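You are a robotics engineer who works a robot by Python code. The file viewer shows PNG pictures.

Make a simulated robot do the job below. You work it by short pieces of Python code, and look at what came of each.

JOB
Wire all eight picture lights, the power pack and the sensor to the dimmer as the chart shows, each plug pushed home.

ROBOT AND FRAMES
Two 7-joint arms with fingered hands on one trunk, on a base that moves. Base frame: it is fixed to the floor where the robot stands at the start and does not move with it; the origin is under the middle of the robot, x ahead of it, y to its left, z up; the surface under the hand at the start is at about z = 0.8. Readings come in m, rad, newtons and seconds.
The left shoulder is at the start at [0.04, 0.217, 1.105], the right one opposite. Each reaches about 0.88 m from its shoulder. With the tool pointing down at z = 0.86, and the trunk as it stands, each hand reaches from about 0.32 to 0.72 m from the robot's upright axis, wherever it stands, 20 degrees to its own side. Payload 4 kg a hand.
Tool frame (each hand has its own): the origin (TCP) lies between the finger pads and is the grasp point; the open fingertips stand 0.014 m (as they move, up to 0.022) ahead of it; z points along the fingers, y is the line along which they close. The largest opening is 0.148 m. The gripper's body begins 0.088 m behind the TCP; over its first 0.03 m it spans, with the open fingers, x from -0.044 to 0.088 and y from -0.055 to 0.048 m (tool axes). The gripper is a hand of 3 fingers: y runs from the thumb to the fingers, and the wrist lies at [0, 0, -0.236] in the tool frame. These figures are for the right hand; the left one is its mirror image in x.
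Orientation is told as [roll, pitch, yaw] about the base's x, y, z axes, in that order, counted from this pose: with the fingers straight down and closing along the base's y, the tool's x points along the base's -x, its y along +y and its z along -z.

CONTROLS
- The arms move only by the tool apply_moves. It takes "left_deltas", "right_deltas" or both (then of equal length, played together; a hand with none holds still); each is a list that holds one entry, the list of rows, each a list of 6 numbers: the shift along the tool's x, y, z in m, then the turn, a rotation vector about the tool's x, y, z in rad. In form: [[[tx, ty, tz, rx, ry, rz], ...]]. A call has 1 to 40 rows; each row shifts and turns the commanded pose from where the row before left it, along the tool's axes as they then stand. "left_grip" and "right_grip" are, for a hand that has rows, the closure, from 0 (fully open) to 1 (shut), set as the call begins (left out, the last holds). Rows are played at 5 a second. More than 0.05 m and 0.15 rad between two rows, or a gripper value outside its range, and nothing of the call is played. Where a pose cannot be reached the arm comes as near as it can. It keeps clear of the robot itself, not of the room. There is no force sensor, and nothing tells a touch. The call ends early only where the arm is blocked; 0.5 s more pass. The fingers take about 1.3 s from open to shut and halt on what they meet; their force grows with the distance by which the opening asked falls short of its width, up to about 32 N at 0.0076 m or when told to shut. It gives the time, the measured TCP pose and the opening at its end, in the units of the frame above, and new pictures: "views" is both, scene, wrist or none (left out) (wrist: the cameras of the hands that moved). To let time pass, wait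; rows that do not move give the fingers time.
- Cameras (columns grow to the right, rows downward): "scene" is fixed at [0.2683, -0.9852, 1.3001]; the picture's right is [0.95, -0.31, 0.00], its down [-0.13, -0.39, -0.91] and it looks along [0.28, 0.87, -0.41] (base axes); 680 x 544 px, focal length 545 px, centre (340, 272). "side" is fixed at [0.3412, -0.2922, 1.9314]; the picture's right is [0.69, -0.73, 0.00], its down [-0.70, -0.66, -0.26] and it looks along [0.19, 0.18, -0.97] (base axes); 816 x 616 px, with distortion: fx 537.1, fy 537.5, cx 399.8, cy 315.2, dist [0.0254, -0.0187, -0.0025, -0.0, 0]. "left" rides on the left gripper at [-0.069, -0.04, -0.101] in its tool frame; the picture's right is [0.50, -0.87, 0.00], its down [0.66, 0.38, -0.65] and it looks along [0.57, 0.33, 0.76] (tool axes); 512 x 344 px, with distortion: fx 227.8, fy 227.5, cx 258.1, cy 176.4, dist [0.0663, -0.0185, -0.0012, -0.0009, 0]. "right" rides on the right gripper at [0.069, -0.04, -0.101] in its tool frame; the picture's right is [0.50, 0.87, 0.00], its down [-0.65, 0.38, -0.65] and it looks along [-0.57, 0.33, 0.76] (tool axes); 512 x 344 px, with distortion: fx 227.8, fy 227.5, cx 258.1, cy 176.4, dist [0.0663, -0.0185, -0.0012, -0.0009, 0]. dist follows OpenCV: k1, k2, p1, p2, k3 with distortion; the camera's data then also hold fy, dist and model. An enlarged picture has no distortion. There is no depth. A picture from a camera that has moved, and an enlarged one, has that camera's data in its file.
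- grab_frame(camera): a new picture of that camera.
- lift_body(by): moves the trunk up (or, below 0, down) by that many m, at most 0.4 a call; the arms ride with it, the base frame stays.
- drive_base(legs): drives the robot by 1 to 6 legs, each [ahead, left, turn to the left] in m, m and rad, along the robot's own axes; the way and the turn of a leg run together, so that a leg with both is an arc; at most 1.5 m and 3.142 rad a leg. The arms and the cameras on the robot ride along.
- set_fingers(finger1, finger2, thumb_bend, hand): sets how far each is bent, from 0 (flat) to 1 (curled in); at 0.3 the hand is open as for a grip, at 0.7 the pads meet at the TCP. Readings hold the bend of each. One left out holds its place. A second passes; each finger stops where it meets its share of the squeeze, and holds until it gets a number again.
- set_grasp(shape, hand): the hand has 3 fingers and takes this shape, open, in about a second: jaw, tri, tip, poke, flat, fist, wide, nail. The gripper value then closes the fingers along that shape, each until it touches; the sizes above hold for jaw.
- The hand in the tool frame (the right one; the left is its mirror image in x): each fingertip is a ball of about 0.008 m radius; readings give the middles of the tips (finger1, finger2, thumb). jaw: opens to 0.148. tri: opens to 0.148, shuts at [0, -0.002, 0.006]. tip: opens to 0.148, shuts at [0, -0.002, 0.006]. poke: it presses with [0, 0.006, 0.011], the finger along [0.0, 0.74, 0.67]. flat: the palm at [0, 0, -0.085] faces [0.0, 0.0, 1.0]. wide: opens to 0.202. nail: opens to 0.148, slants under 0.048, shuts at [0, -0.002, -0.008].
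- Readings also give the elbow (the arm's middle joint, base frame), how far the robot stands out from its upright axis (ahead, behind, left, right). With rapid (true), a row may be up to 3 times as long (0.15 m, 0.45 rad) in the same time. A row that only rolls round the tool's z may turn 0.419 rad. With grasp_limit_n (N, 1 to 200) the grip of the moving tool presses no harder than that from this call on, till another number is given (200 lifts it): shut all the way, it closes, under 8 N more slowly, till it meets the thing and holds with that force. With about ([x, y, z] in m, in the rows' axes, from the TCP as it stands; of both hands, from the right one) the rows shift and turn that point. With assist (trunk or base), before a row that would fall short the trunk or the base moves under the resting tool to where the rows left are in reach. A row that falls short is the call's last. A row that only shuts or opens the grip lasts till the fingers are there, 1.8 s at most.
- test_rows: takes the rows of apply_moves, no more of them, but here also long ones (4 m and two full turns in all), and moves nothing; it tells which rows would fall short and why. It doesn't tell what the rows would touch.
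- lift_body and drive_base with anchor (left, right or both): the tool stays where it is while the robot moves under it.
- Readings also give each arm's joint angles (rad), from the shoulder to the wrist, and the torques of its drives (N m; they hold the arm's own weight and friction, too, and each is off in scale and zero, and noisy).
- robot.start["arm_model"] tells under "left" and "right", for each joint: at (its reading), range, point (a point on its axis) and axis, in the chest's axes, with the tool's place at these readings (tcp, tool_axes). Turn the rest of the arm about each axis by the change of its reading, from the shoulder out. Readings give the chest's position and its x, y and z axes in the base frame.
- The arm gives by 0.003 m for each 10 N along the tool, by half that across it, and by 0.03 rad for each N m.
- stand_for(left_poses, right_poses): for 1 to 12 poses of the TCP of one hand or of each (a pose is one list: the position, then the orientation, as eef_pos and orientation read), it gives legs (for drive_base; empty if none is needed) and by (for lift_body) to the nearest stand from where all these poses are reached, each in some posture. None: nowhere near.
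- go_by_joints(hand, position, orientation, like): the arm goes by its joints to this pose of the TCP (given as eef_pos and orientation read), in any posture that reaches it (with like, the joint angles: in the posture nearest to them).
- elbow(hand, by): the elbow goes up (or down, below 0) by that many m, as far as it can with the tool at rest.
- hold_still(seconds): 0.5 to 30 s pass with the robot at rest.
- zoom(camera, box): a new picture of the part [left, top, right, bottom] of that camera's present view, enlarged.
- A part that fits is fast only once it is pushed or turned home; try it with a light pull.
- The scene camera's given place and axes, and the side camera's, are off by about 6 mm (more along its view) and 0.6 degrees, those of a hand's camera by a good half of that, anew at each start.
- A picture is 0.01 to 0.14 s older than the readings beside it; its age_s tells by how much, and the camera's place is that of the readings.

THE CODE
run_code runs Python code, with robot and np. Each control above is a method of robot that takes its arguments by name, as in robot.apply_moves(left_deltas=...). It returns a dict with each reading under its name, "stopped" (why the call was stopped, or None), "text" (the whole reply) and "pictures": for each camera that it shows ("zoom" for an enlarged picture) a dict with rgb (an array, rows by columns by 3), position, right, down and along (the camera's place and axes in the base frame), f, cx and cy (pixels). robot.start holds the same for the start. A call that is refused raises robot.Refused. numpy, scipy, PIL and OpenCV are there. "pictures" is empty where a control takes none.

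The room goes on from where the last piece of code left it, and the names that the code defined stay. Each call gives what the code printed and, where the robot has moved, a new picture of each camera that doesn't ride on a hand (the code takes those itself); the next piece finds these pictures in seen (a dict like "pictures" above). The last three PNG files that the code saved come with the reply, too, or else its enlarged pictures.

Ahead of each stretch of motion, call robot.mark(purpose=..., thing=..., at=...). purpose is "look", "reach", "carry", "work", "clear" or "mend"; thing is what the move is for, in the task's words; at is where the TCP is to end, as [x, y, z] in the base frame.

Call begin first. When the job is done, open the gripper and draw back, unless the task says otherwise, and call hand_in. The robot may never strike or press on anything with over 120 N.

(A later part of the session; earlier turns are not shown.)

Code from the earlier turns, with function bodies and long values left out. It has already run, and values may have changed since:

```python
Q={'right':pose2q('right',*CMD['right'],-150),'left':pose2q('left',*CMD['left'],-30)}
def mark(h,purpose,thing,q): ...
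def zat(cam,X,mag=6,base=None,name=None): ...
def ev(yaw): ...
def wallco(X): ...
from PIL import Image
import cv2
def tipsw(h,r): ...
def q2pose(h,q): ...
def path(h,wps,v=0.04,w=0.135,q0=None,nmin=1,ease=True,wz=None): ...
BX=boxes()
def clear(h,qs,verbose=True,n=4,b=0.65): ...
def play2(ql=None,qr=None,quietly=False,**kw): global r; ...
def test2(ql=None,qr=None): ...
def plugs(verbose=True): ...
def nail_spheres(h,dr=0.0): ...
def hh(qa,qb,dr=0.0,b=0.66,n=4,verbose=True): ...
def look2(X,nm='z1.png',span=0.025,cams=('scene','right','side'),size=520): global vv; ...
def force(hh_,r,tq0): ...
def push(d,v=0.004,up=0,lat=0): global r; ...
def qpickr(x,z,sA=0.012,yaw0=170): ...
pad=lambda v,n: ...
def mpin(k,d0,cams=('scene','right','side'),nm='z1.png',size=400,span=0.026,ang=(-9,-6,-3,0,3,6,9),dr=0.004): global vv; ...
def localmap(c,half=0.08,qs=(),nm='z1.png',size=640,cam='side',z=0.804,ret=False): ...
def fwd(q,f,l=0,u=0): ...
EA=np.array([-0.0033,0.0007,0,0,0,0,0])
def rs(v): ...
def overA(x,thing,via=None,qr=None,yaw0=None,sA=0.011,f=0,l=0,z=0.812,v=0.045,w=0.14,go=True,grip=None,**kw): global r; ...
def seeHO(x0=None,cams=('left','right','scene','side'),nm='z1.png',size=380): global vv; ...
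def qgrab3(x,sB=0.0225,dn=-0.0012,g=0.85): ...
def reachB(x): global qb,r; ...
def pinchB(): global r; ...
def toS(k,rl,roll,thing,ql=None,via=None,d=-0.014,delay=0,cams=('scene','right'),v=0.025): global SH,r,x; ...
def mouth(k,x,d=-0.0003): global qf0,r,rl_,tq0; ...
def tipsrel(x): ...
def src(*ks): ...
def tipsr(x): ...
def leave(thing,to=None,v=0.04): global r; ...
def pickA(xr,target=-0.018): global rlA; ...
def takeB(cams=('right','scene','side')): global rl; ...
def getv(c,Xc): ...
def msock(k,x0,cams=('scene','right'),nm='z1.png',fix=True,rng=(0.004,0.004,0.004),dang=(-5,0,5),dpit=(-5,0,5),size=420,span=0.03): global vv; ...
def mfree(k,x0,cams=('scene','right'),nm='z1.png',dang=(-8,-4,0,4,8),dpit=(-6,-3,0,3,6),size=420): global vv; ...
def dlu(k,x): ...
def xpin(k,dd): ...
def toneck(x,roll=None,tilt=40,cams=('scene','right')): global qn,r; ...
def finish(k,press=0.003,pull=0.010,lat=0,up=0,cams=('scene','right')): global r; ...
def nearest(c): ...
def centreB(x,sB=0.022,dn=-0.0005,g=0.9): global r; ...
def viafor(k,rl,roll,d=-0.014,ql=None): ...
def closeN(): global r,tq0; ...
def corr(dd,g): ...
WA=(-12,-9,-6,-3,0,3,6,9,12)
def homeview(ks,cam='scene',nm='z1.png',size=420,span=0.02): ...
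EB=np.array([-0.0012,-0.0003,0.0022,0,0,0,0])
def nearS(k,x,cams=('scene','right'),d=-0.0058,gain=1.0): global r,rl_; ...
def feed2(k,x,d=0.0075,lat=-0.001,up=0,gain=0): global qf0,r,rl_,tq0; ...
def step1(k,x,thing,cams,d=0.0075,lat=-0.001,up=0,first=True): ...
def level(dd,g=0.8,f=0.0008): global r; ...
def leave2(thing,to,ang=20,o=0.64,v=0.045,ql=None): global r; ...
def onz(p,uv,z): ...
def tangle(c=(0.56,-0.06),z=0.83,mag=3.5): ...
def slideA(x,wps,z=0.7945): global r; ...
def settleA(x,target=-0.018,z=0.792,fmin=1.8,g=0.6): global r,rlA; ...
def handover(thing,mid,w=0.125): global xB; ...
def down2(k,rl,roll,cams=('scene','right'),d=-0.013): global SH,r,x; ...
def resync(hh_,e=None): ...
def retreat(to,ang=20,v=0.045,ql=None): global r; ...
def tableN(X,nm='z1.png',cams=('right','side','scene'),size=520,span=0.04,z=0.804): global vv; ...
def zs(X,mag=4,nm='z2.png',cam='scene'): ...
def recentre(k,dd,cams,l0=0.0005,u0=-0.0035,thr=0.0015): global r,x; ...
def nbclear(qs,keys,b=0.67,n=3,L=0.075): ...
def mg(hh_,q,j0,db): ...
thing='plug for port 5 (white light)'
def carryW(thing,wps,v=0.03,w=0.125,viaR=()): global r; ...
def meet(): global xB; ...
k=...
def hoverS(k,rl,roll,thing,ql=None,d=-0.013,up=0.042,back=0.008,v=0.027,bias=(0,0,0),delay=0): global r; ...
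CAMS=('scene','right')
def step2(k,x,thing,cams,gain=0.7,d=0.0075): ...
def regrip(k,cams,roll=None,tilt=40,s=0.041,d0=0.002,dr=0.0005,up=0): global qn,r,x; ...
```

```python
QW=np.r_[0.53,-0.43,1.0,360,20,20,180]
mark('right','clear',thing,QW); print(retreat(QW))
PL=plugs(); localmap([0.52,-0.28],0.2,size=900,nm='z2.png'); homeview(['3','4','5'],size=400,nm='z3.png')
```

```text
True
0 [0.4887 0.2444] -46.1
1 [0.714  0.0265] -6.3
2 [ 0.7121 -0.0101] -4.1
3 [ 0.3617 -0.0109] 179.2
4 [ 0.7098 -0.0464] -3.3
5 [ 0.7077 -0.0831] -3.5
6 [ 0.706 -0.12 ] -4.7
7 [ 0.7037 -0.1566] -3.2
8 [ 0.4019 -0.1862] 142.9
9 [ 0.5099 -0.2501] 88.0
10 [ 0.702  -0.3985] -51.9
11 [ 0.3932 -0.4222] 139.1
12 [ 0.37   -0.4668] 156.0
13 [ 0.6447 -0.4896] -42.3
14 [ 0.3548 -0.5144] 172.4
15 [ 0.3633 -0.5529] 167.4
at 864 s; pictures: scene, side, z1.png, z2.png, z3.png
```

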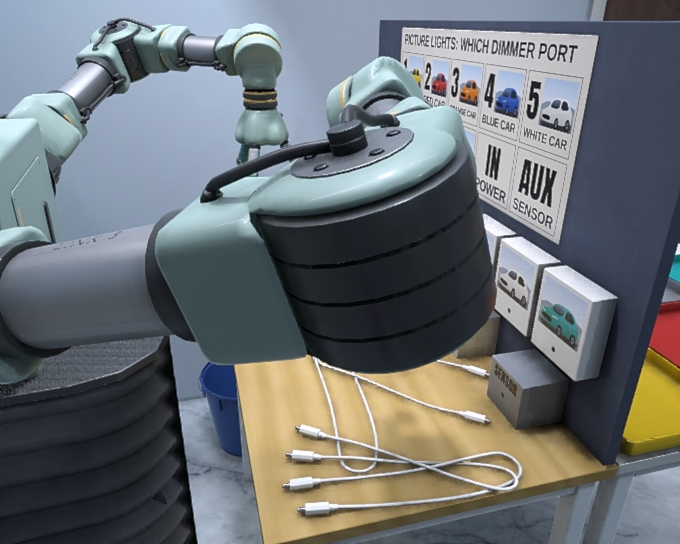

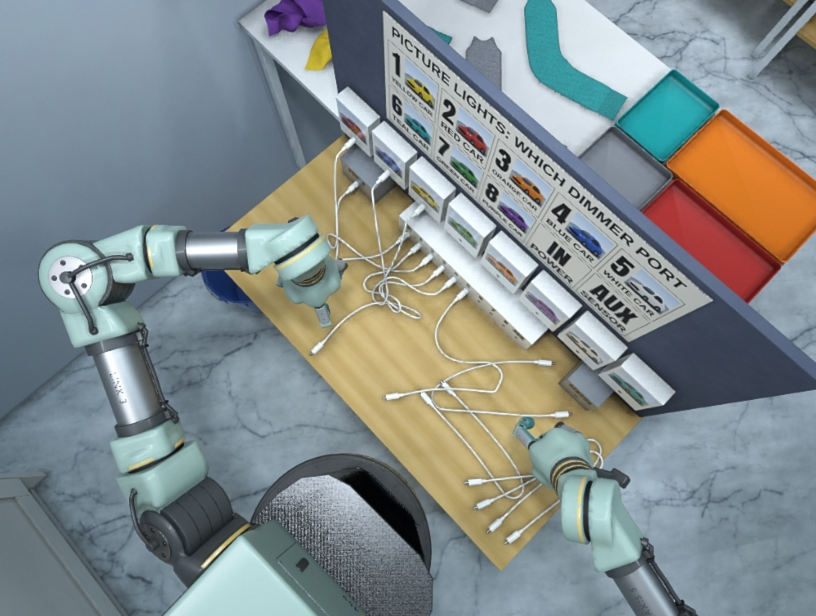

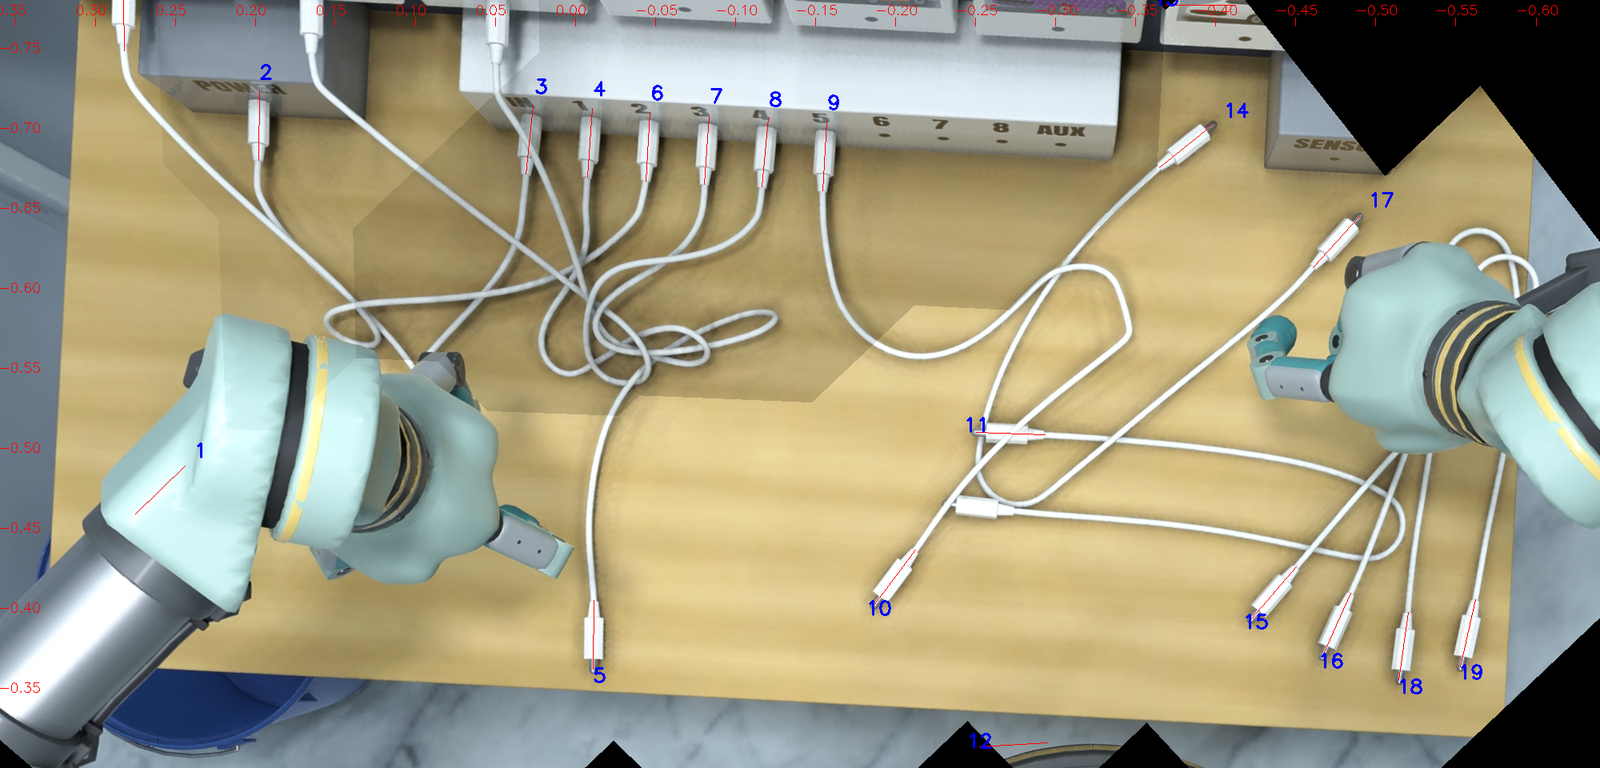

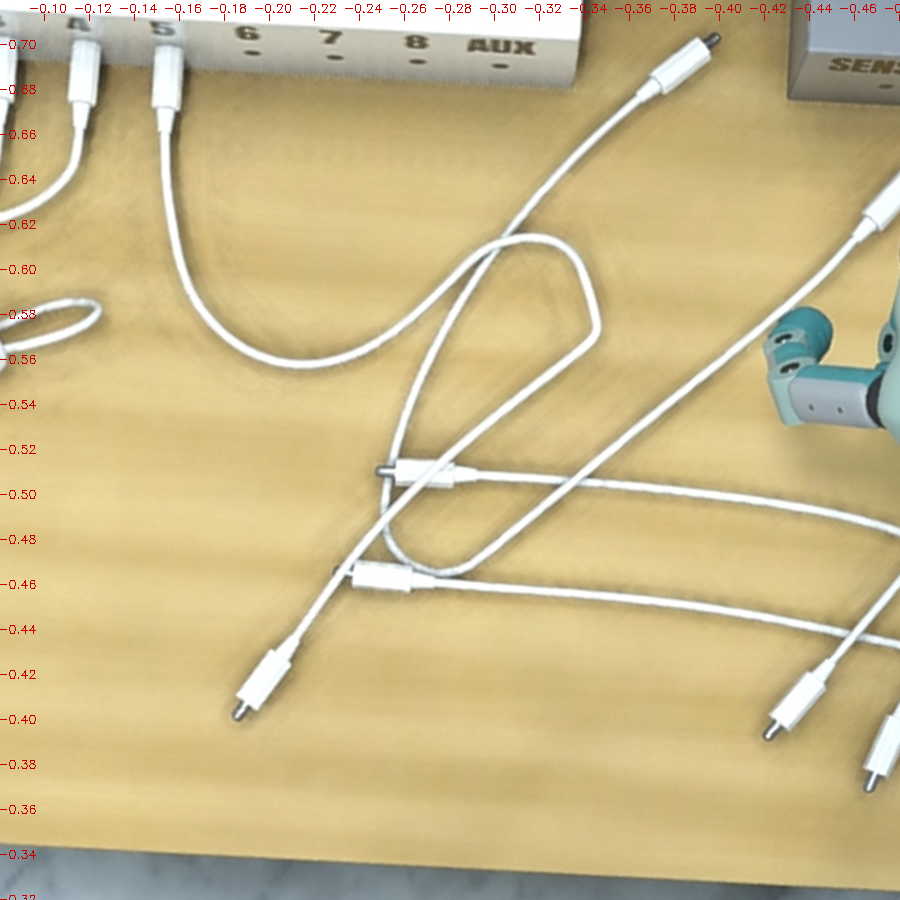

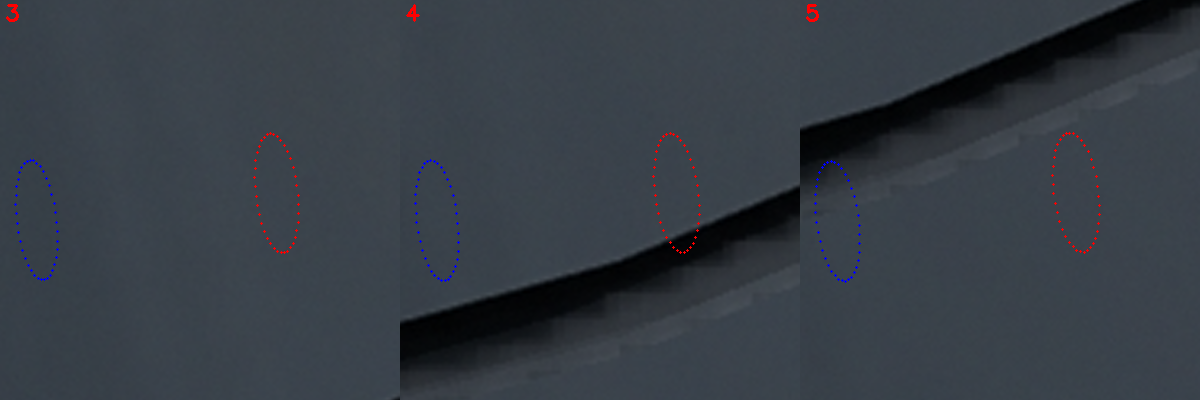

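```python
thing='free plug of the cable for the white light'
x=nearest([0.402,-0.186]); localmap(x[:2],0.08,[qpickr(x,0.8,0.011,200)],size=480,nm='z3.png')
xr=overA(x,thing,yaw0=200)
if xr is not None: print(pickA(xr))
```

```text
9 clear 0.03 every row is in reach
seen [  0.402   -0.1857   0.8067 143.1721  -0.0051] shift [ 0.0001  0.0005  0.      0.3078 -0.0019]
z 0.792 F [-0.4 -0.7 -0.5] tcp z 0.7998
z 0.791 F [ 0.5  0.2 -3.4] tcp z 0.7997
ball in tool [-18.4  -4.4  -6.9] [-1.     0.005  0.004]
869.8 [[-0.0128, 0.0083, -0.0071], [0.0139, 0.0077, -0.0081], [0.0, -0.0176, -0.0077]]
held: score 31 ball [-13.5  -1.6  -5.8] yaw 7.6 pitch -2.9 [[-0.0113, 0.0066, -0.0097], [0.012, 0.0067, -0.0087], [0.0, -0.0161, -0.0084]]
True
at 871 s; pictures: scene, side, z3.png, z2.png, z1.png
```

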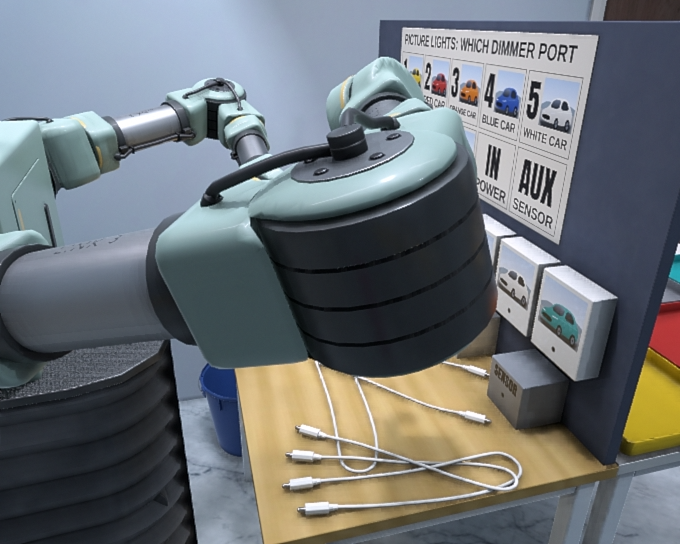

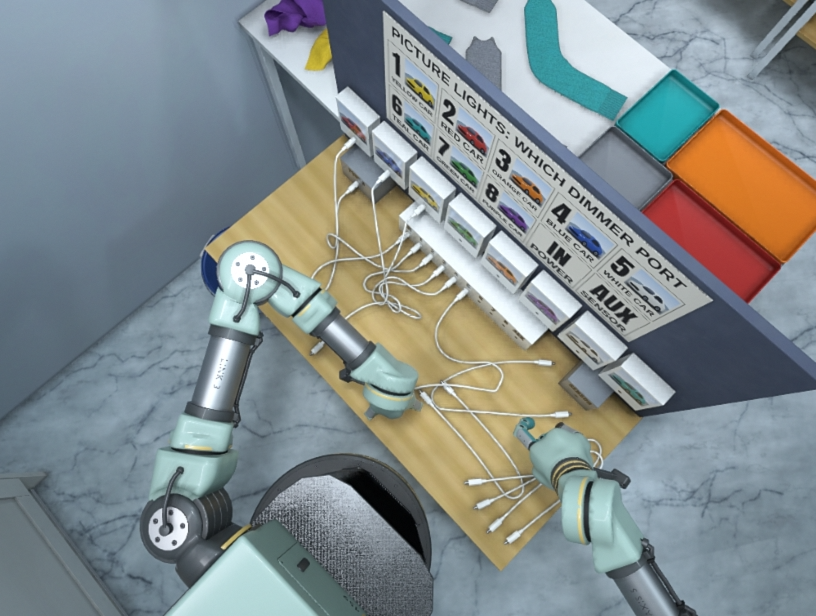

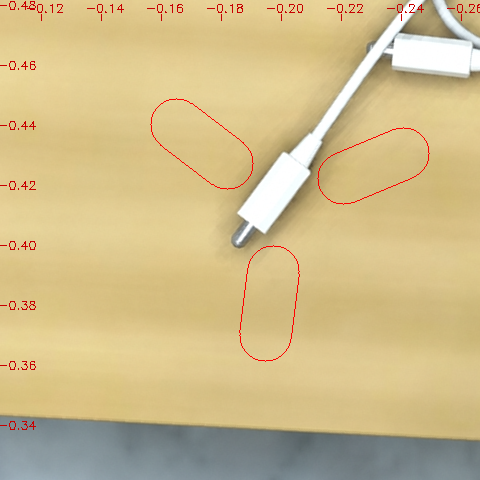

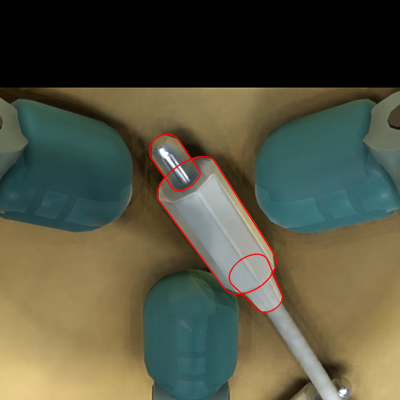

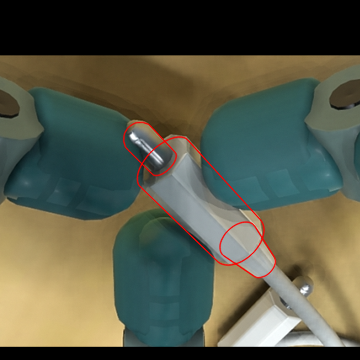

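```python
xt=np.r_[0.392,0.09,0.8067,112,0]; qt=qpickr(xt,0.795,0.011,200)-EA; q=Q['left'].copy()
ql=path('left',[np.r_[0.41,-0.17,0.865,228,0,0,0],np.r_[0.405,-0.03,0.865,212,0,0,0],qt+np.r_[0,0,0.022,0,0,0,0]],v=0.035,w=0.13); t=test2(ql,None); print(len(ql),t[:200])
if 'every row' in t:
    mark('left','carry',thing,qt); r=play2(ql,None,quietly=True); print(r['left_fingertips']); localmap([0.52,-0.12],0.24,size=900)
```

```text
10 every row is in reach
[[-0.0113, 0.0066, -0.0097], [0.012, 0.0067, -0.0087], [0.0, -0.0161, -0.0084]]
at 874 s; pictures: scene, side, z1.png
```

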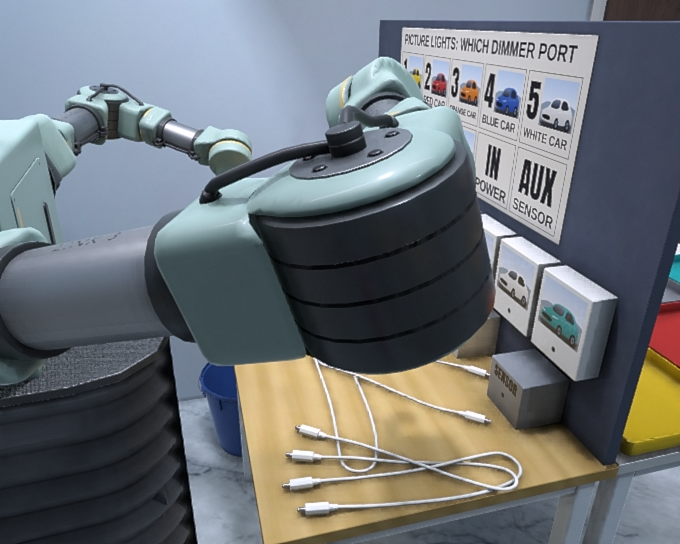

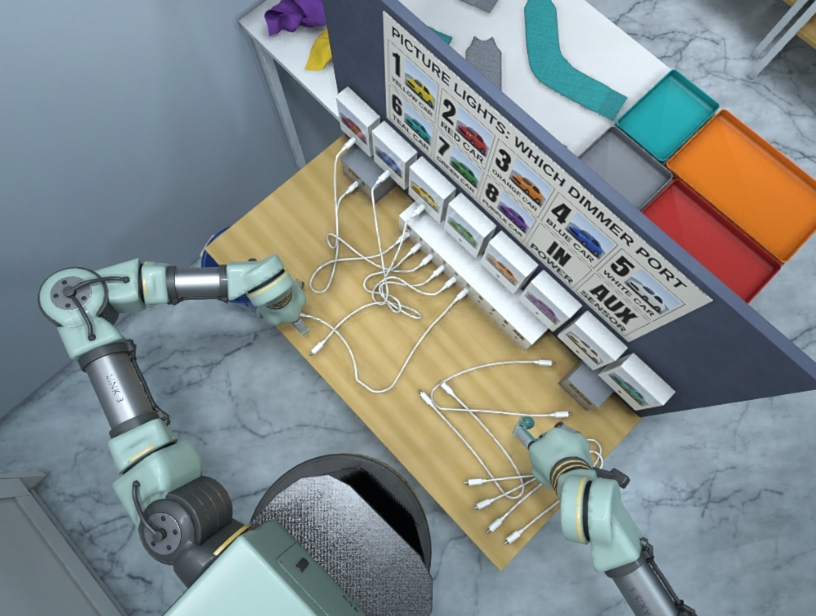

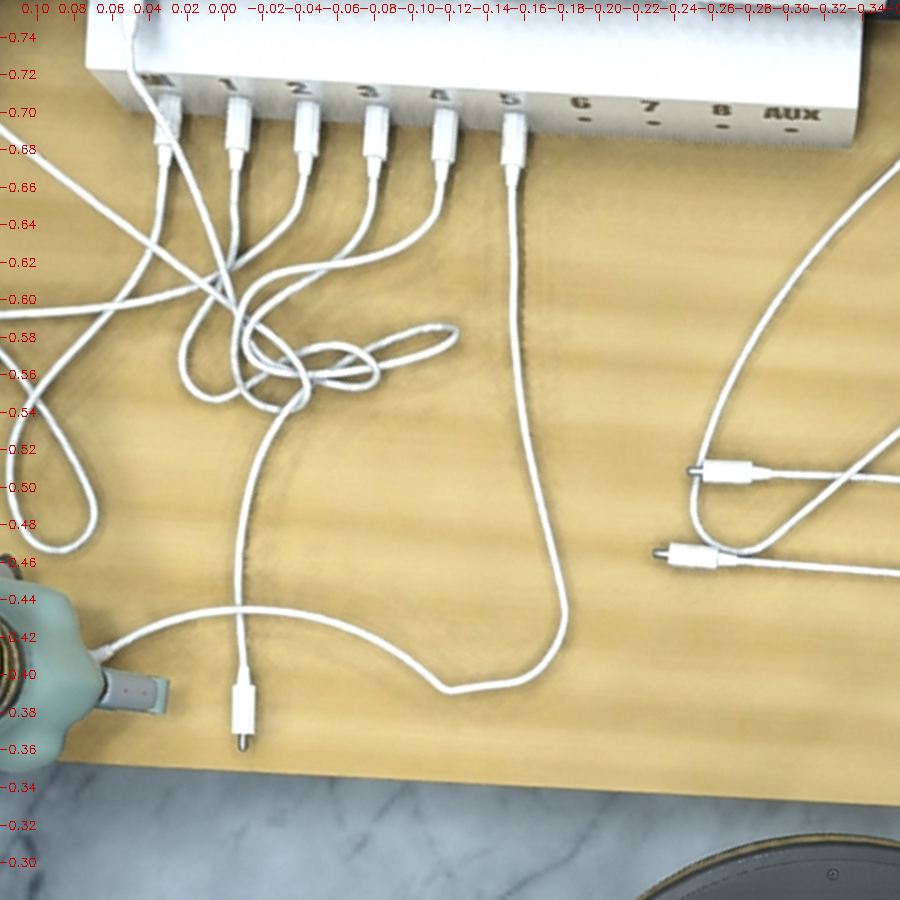

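```python
qd=qt.copy(); qd[2]=0.7935; qd[3]-=6; tq=np.array(r['left_joint torques'])
r=play2([0.5*(Q['left']+qd),fwd(qd,0,0,0.002),qd],None,quietly=True); print(force('left',r,tq),r['left_eef_pos'])
mark('left','clear',thing,qd+np.r_[0,0,0.06,0,0,0,0])
r=play2([qd],None,quietly=True,left_grip=0.81); r=play2([fwd(qd,0,0,0.01),fwd(qd,0,0,0.03)],None,quietly=True); print(r['left_fingertips'])
p=zat('left',xt[:3]-0.02*ev(xt[3]),1.5); Image.fromarray(p['rgb']).save('z2.png')
a=localmap([0.495,-0.26],0.045,size=600,ret=True); p=zat('right',np.r_[0.5,-0.26,0.807],5); Image.fromarray(np.hstack([a,cv2.resize(p['rgb'],(893,600),interpolation=cv2.INTER_CUBIC)])).save('z1.png')
```

```text
[-0.8  1.2  4.2] [0.3956, 0.0753, 0.8022]
[[-0.0195, 0.0106, -0.0073], [0.0188, 0.0105, -0.0083], [0.0004, -0.0223, -0.0074]]
at 878 s; pictures: scene, side, z2.png, z1.png
```

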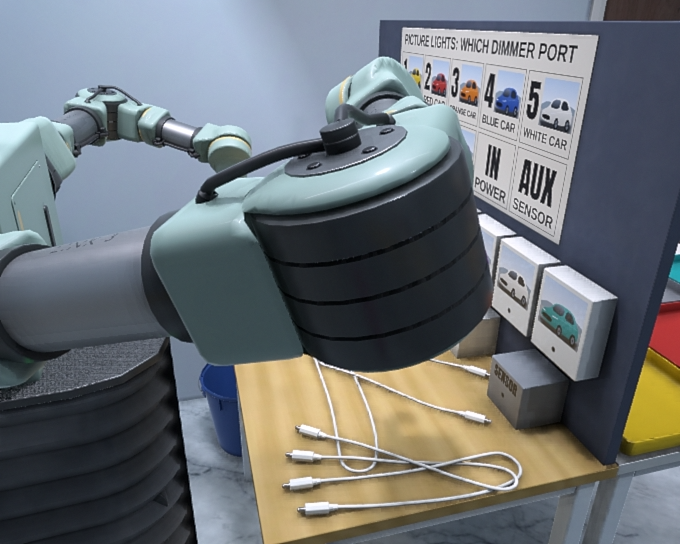

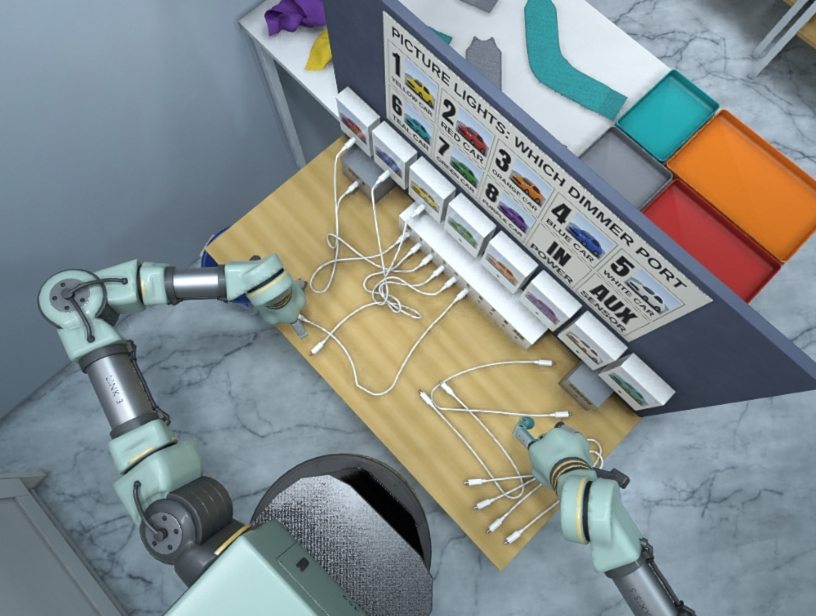

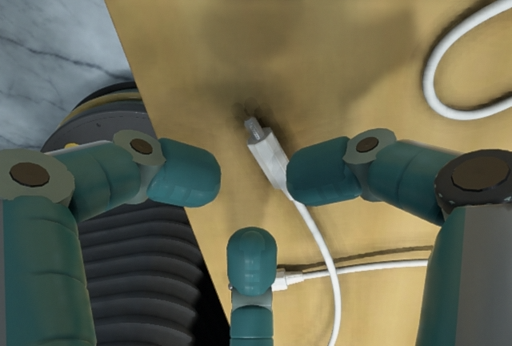

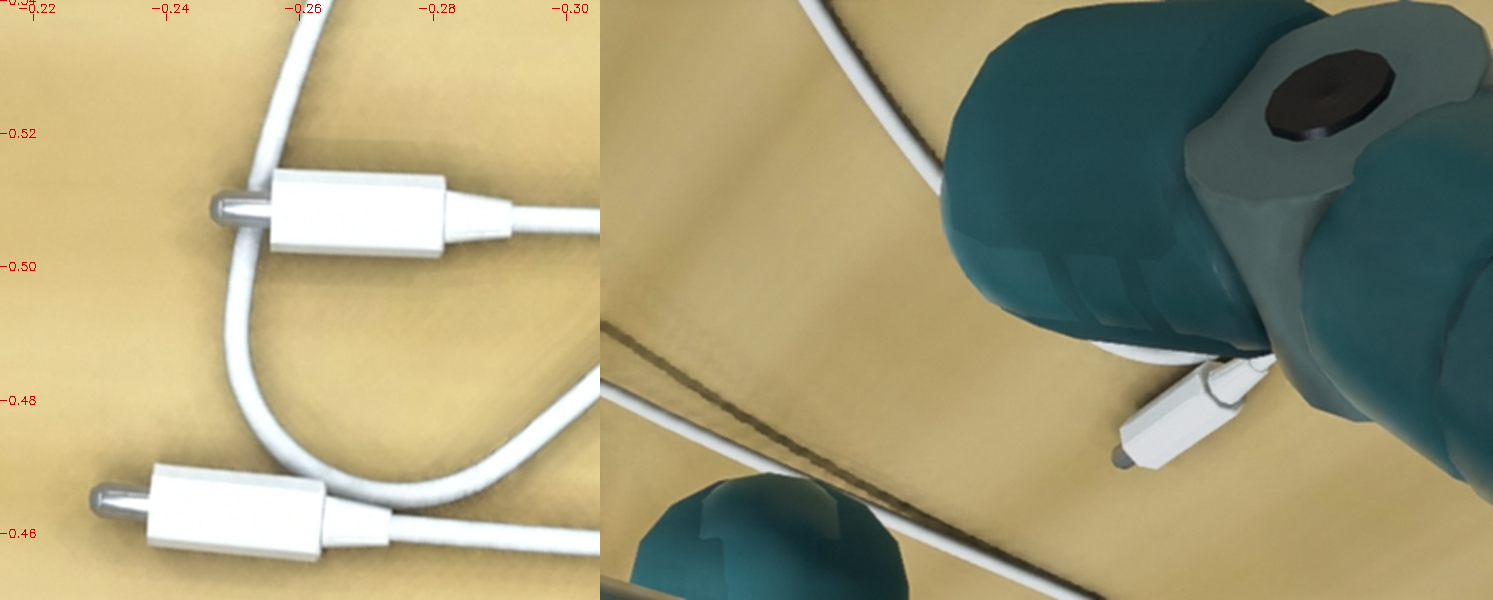

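```python
PL=plugs(False); xg=nearest([0.645,-0.49]); Xn=xg[:3]-(0.0068+0.039)*ev(xg[3]); print(xg,Xn)
qN=np.r_[Xn[:2],0.8068,360+xg[3],5,0,180]; hov=qN+np.r_[0,0,0.017,0,0,0,0]-EB
qs=path('right',[qN+np.r_[-0.025,0.005,0.08,8,4,5,0],hov],v=0.04,w=0.14); clear('right',list(qs)+[qN+EB])
QL=np.r_[0.50,-0.17,0.97,120,0,0,0]; ql=path('left',[np.r_[0.42,0.03,0.92,180,0,0,0],QL],v=0.045,w=0.14); n=max(len(ql),len(qs))
t=test2(ql,np.vstack([pad(qs,n),[qN]])); print(len(qs),len(ql),t[:250],hh(pad(ql,n),pad(qs,n),dr=0.007,verbose=False))
if 'every row' in t:
    mark('right','reach','plug of the cable for the teal light',qN); r=play2(ql,np.vstack([qs,qs[-1:]]))
    r=robot.set_fingers(finger1=0.65,finger2=0.65,hand='right'); tableN(Xn+[0,0,0.008])
```

```text
[  0.6445  -0.4899   0.8067 -43.415    0.0038] [ 0.6112 -0.4584  0.8067]
clear [('f10', 'table', 8), ('f20', 'table', 8), ('f11', 'table', 26), ('f21', 'table', 26)]
8 11 every row is in reach 0.03
left t 881.0 rows 11 err [-2.3  3.3  3.5] [-4. -1. -0.] q [ 2.03  0.62 -1.87  1.81 -1.77  1.77 -0.48] [0.68, 0.68, 0.55]
right t 881.0 rows 11 err [ 1.8 -2.7  4.2] [-2.  6.  7.] q [ 1.67  0.34 -1.88  1.32 -1.97  1.61  1.25] [0.63, 0.63, 1.0]
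[[ 0.5982 -0.4702  0.8249]
 [ 0.6206 -0.4476  0.8256]
 [ 0.6094 -0.4589  0.8252]]
at 882 s; pictures: scene, side, z1.png
```

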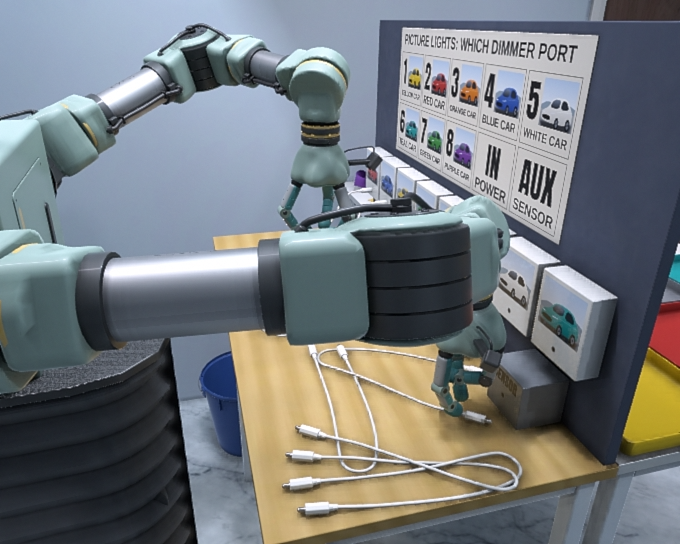

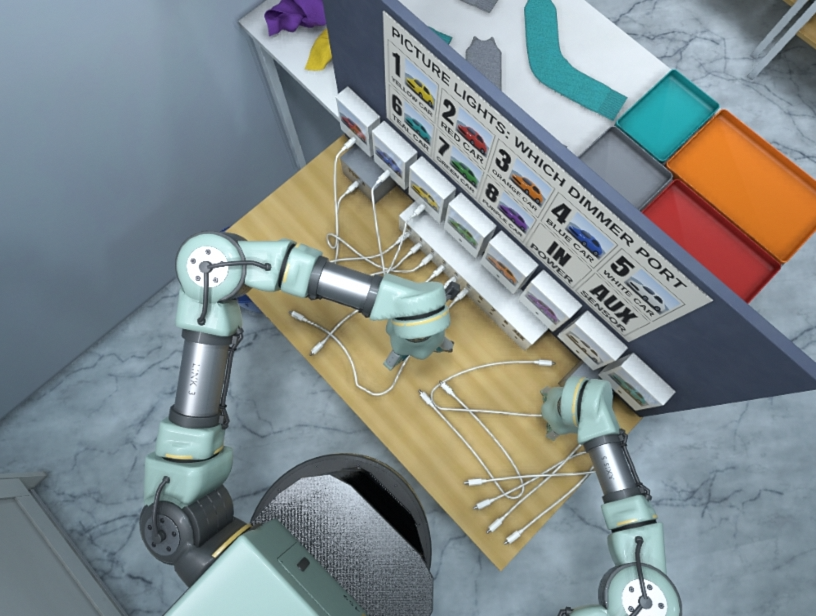

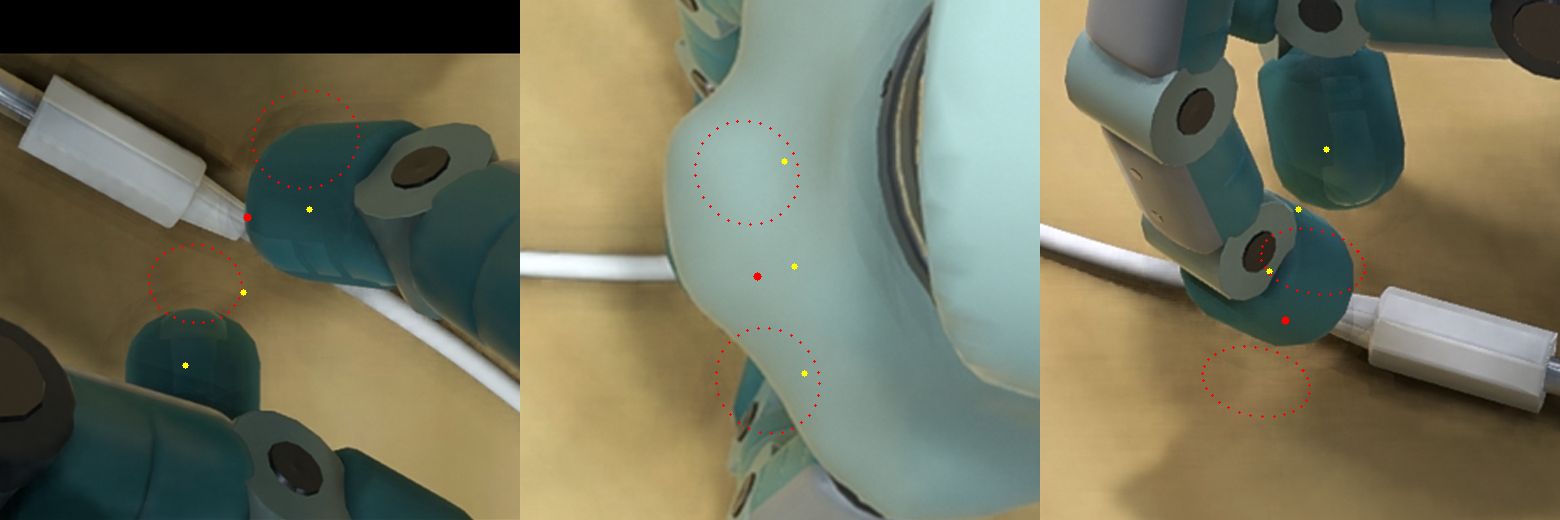

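```python
q=Q['right'].copy(); q[2]=0.8063; tq0=np.array(r['right_joint torques'])
r=play2(None,[q+np.r_[0,0,0.005,0,0,0,0],q,q],quietly=True); print(force('right',r,tq0),np.round(tipsw('right',r)[:2],4))
r=robot.set_fingers(finger1=0.70,finger2=0.70,hand='right'); print(r['right_fingertips'],force('right',r,tq0))
qe=np.r_[0.561,-0.404,0.8068,340,5,0,180]-np.r_[EB[:2],0,0,0,0,0]
mark('right','carry','plug of the cable for the teal light',qe)
qs=path('right',[qe],v=0.012,w=0.1); c=hh([Q['left']]*len(qs),qs,dr=0.007,verbose=False); print(len(qs),c,test2(None,qs))
if c>0.015: r=play2(None,np.vstack([qs,qs[-1:]]),quietly=True); print(r['right_fingertips'],force('right',r,tq0))
look2(np.r_[0.575,-0.41,0.807],span=0.06,cams=('scene','right'))
```

```text
[ 0.7  0.2 -1. ] [[ 0.6024 -0.4711  0.8104]
 [ 0.6248 -0.4486  0.811 ]]
[[0.0068, 0.0038, 0.0062], [-0.009, 0.0023, 0.0051], [0.0001, 0.0286, -0.0405]] [ 0.2 -0.5  0.5]
8 0.03 every row is in reach
[[0.0068, 0.0038, 0.0062], [-0.009, 0.0023, 0.0051], [0.0001, 0.0286, -0.0405]] [ 0.1  0.  -0.7]
at 886 s; pictures: scene, side, z1.png
```

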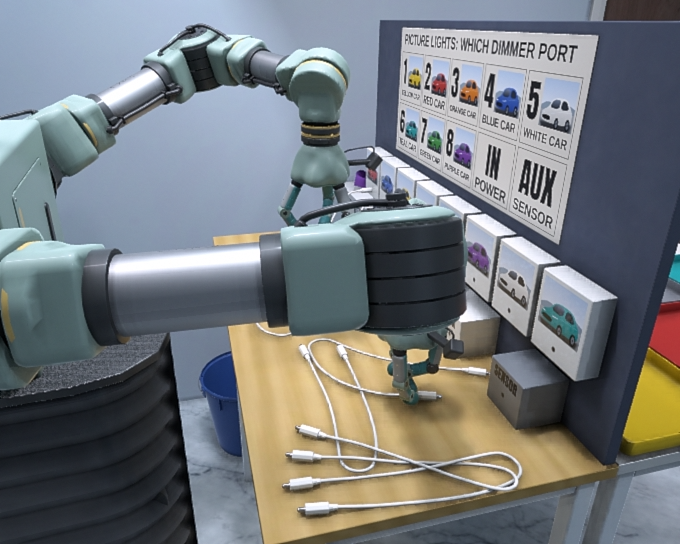

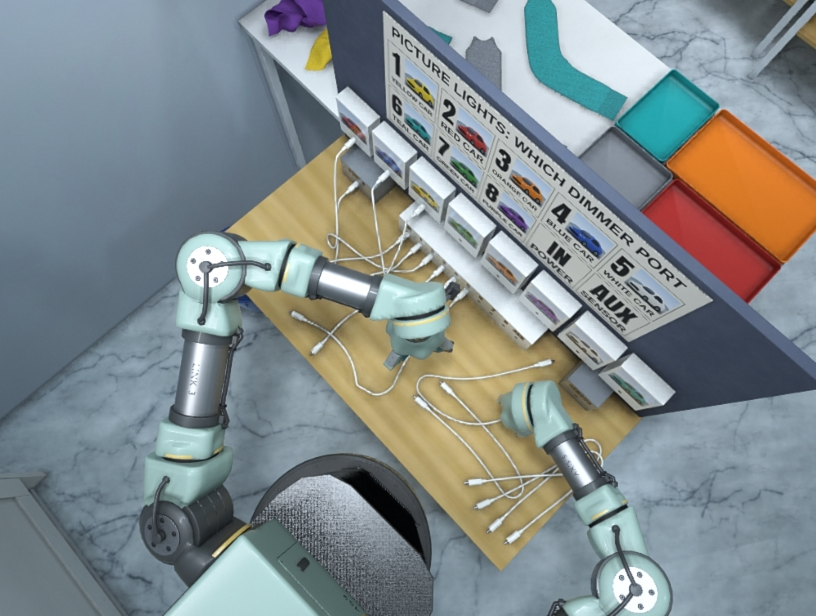

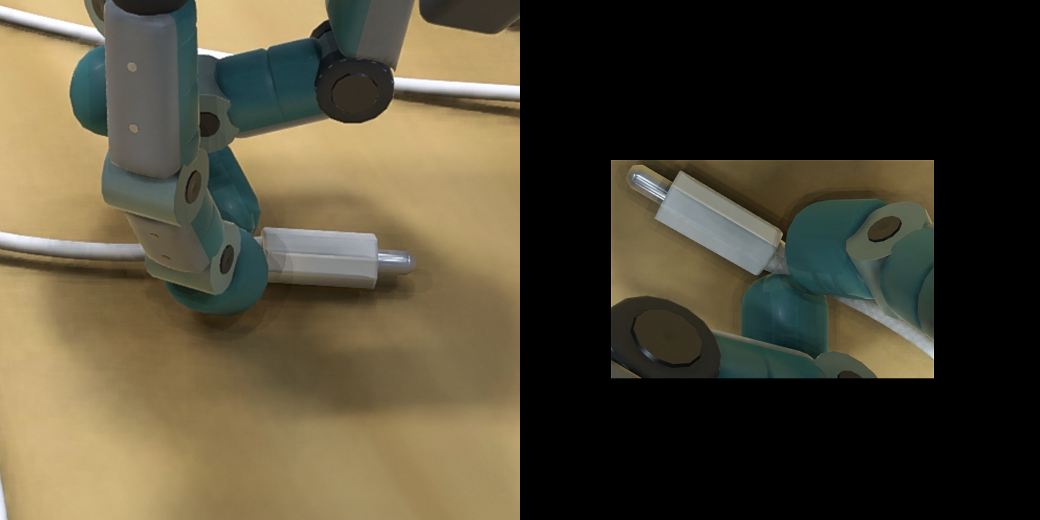

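```python
QW=np.r_[0.53,-0.56,1.0,365,25,30,180]; mark('right','clear','plug of the cable for the teal light',QW)
r=robot.set_fingers(finger1=0.635,finger2=0.635,hand='right')
q=Q['right'].copy(); qs=path('right',[q+np.r_[0,0,0.028,0,0,0,0],np.r_[0.545,-0.47,0.93,350,12,12,180],QW],v=0.045,w=0.14); t=test2(None,qs); print(len(qs),t[:200]); clear('right',qs[2:])
if 'every row' in t: r=play2(None,qs,quietly=True)
PL=plugs(); x=nearest([0.605,-0.42]); localmap([0.55,-0.35],0.16,[qpickr(x,0.8,0.011,70)],size=800,nm='z2.png')
```

```text
8 every row is in reach
clear [('f10', 'table', 94), ('f20', 'table', 99), ('f11', 'table', 109), ('thumbk', 'sensor', 114)]
0 [0.4942 0.1726] 29.7
1 [0.3961 0.0899] 105.6
2 [0.7138 0.0271] -5.0
3 [ 0.7122 -0.01  ] -4.0
4 [ 0.3616 -0.0109] 179.2
5 [ 0.7098 -0.0463] -3.2
6 [ 0.7078 -0.0831] -3.5
7 [ 0.7042 -0.1562] -1.3
8 [ 0.4486 -0.2299] 91.9
9 [ 0.508  -0.2487] 89.1
10 [ 0.7056 -0.3938] -32.2
11 [ 0.6052 -0.4217] -19.8
12 [ 0.3931 -0.4223] 139.3
13 [ 0.3701 -0.4668] 155.9
14 [ 0.3549 -0.5146] 172.6
15 [ 0.3632 -0.5529] 167.7
at 890 s; pictures: scene, side, z1.png, z2.png
```

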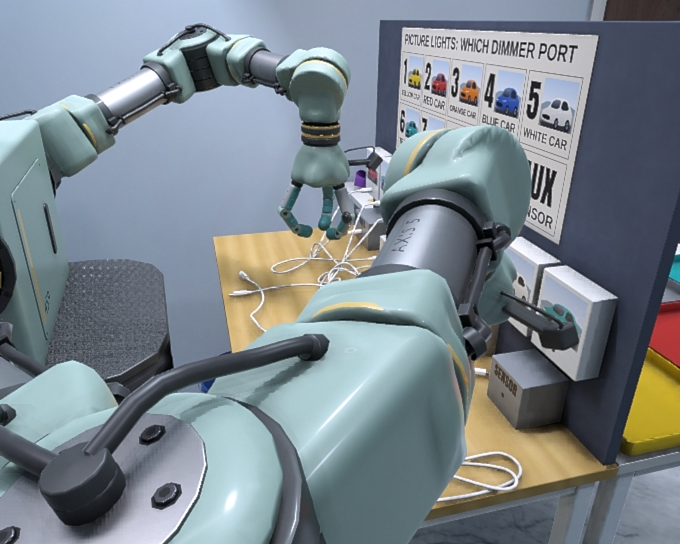

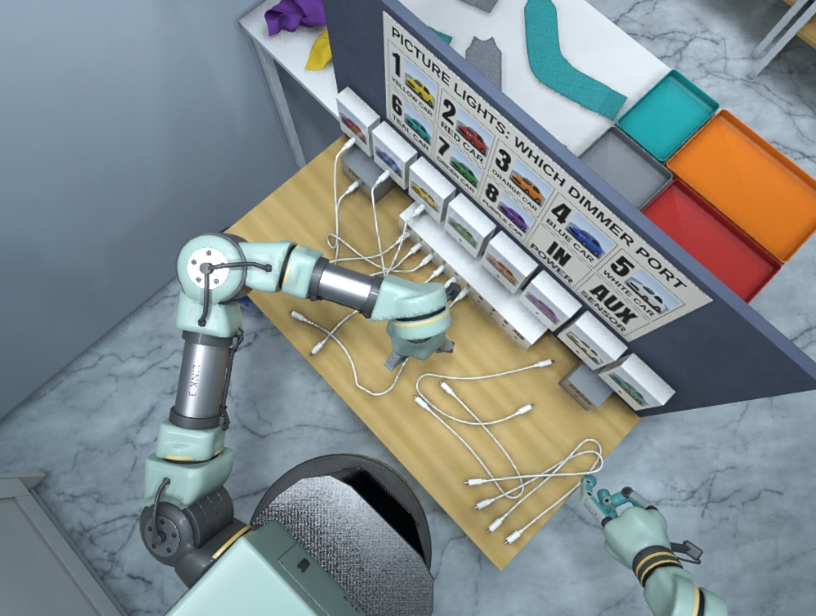

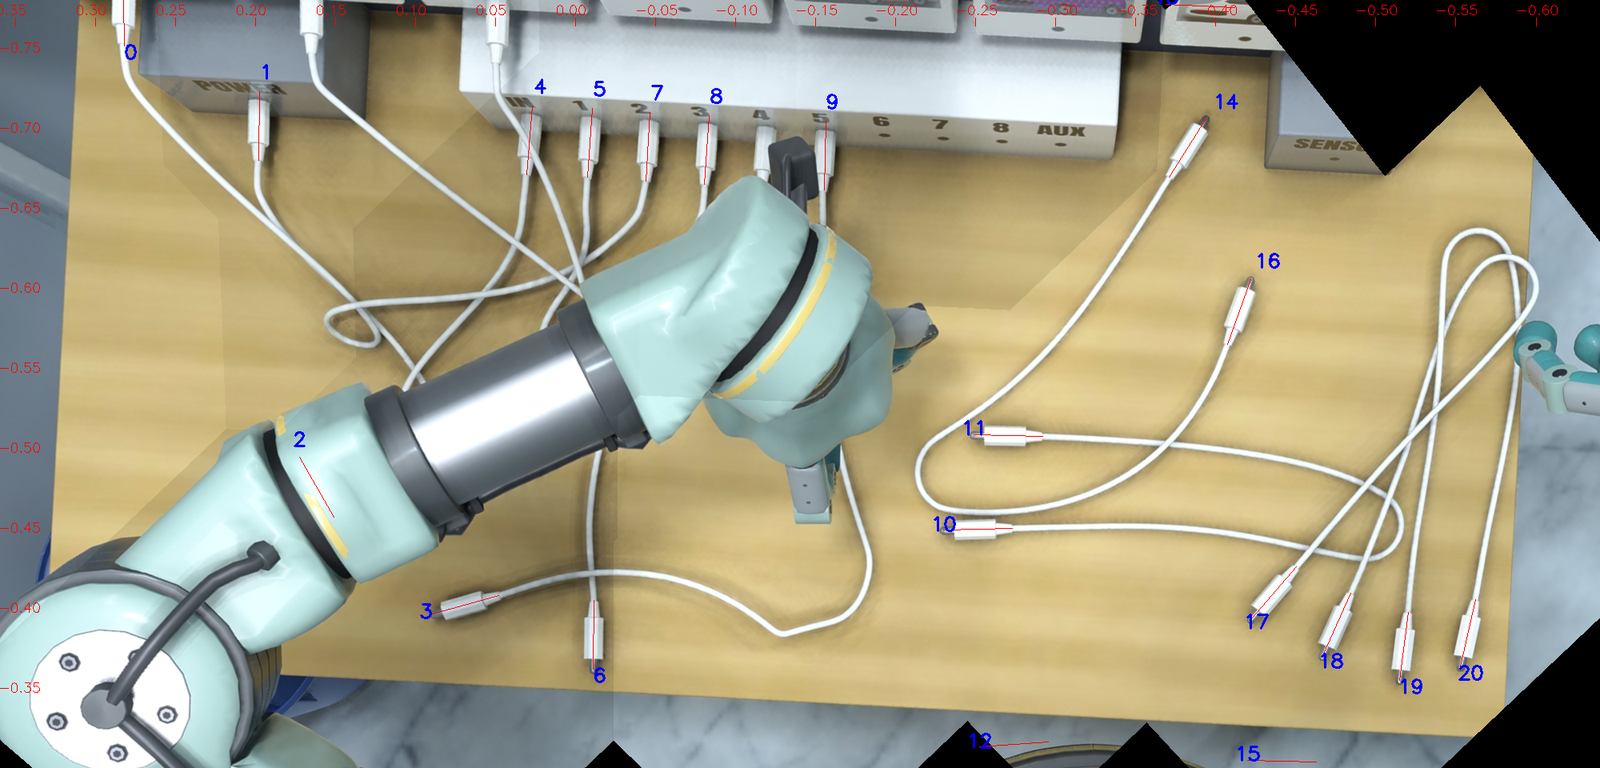

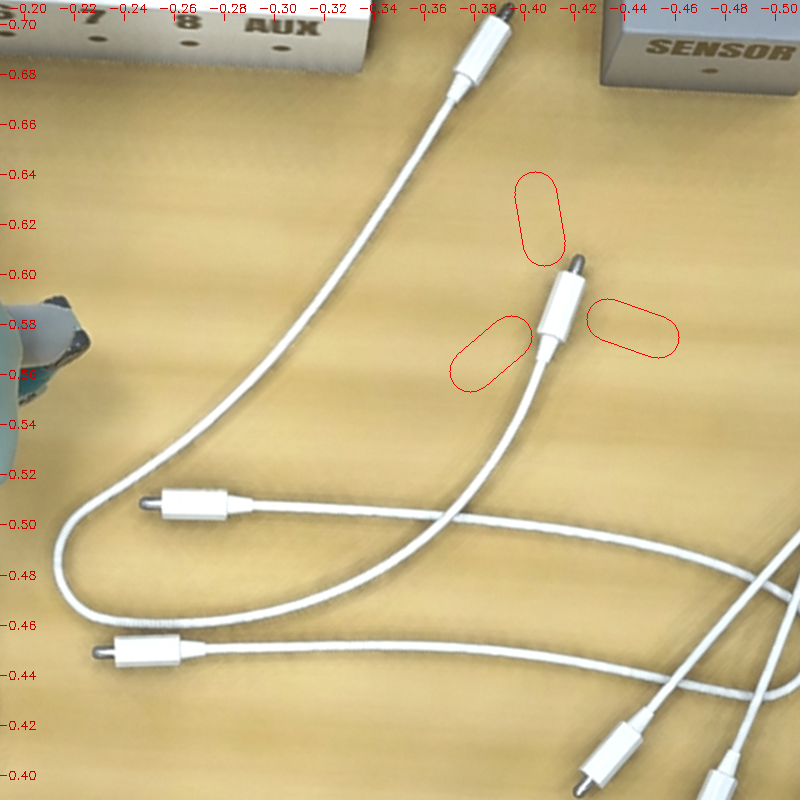

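```python
def clearL(qs,n=3,dr=0.007):
    best={}
    for q in qs:
        p,R=q2pose('left',q)
        for k_,c,rad in nail_spheres('left',dr):
            w=np.array(wallco(p+R@c))
            for nm,B in BX.items():
                if nm=='table': continue
                lo=np.array(B[0::2]); hi=np.array(B[1::2]); d=np.linalg.norm(np.maximum(np.maximum(lo-w,w-hi),0))-rad
                if d<best.get((k_,nm),9): best[(k_,nm)]=d
    o=sorted(best.items(),key=lambda t:t[1]); print('clearL',[(a[0],a[1],int(round(d*1000))) for a,d in o[:n]]); return o[0][1]
thing='free plug of the cable for the teal light'
q0=qpickr(x,0.795,0.011,70)
if clearL([q0,q0+np.r_[0,0,0.06,0,0,0,0]])>0.01:
    xr=overA(x,thing,yaw0=70)
    if xr is not None: print(pickA(xr),r['left_joint angles'])
```

```text
clearL [('nr1', 'sensor', 28), ('cam', 'sensor', 29), ('nr2', 'sensor', 32)]
9 clear 0.03 every row is in reach
seen [  0.6065  -0.4222   0.8067 -19.6264   0.0122] shift [ 0.0013 -0.0005  0.      0.2207  0.012 ]
z 0.792 F [-0.4  0.7 -5.2] tcp z 0.7993
ball in tool [-19.   -4.7  -7.5] [-1.    -0.005 -0.004]
ball in tool [-18.   -4.4  -7.7]
895.5 [[-0.0127, 0.0072, -0.0077], [0.0143, 0.0082, -0.0074], [0.0002, -0.0171, -0.0078]]
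held: score 37 ball [-13.5  -2.2  -5.7] yaw 5.7 pitch -2.9 [[-0.0119, 0.0075, -0.0094], [0.0116, 0.0076, -0.0088], [-0.0004, -0.0163, -0.0078]]
True [1.649, -0.112, -1.927, 0.972, -1.759, 1.573, -1.349]
at 897 s; pictures: scene, side, z2.png, z1.png
```

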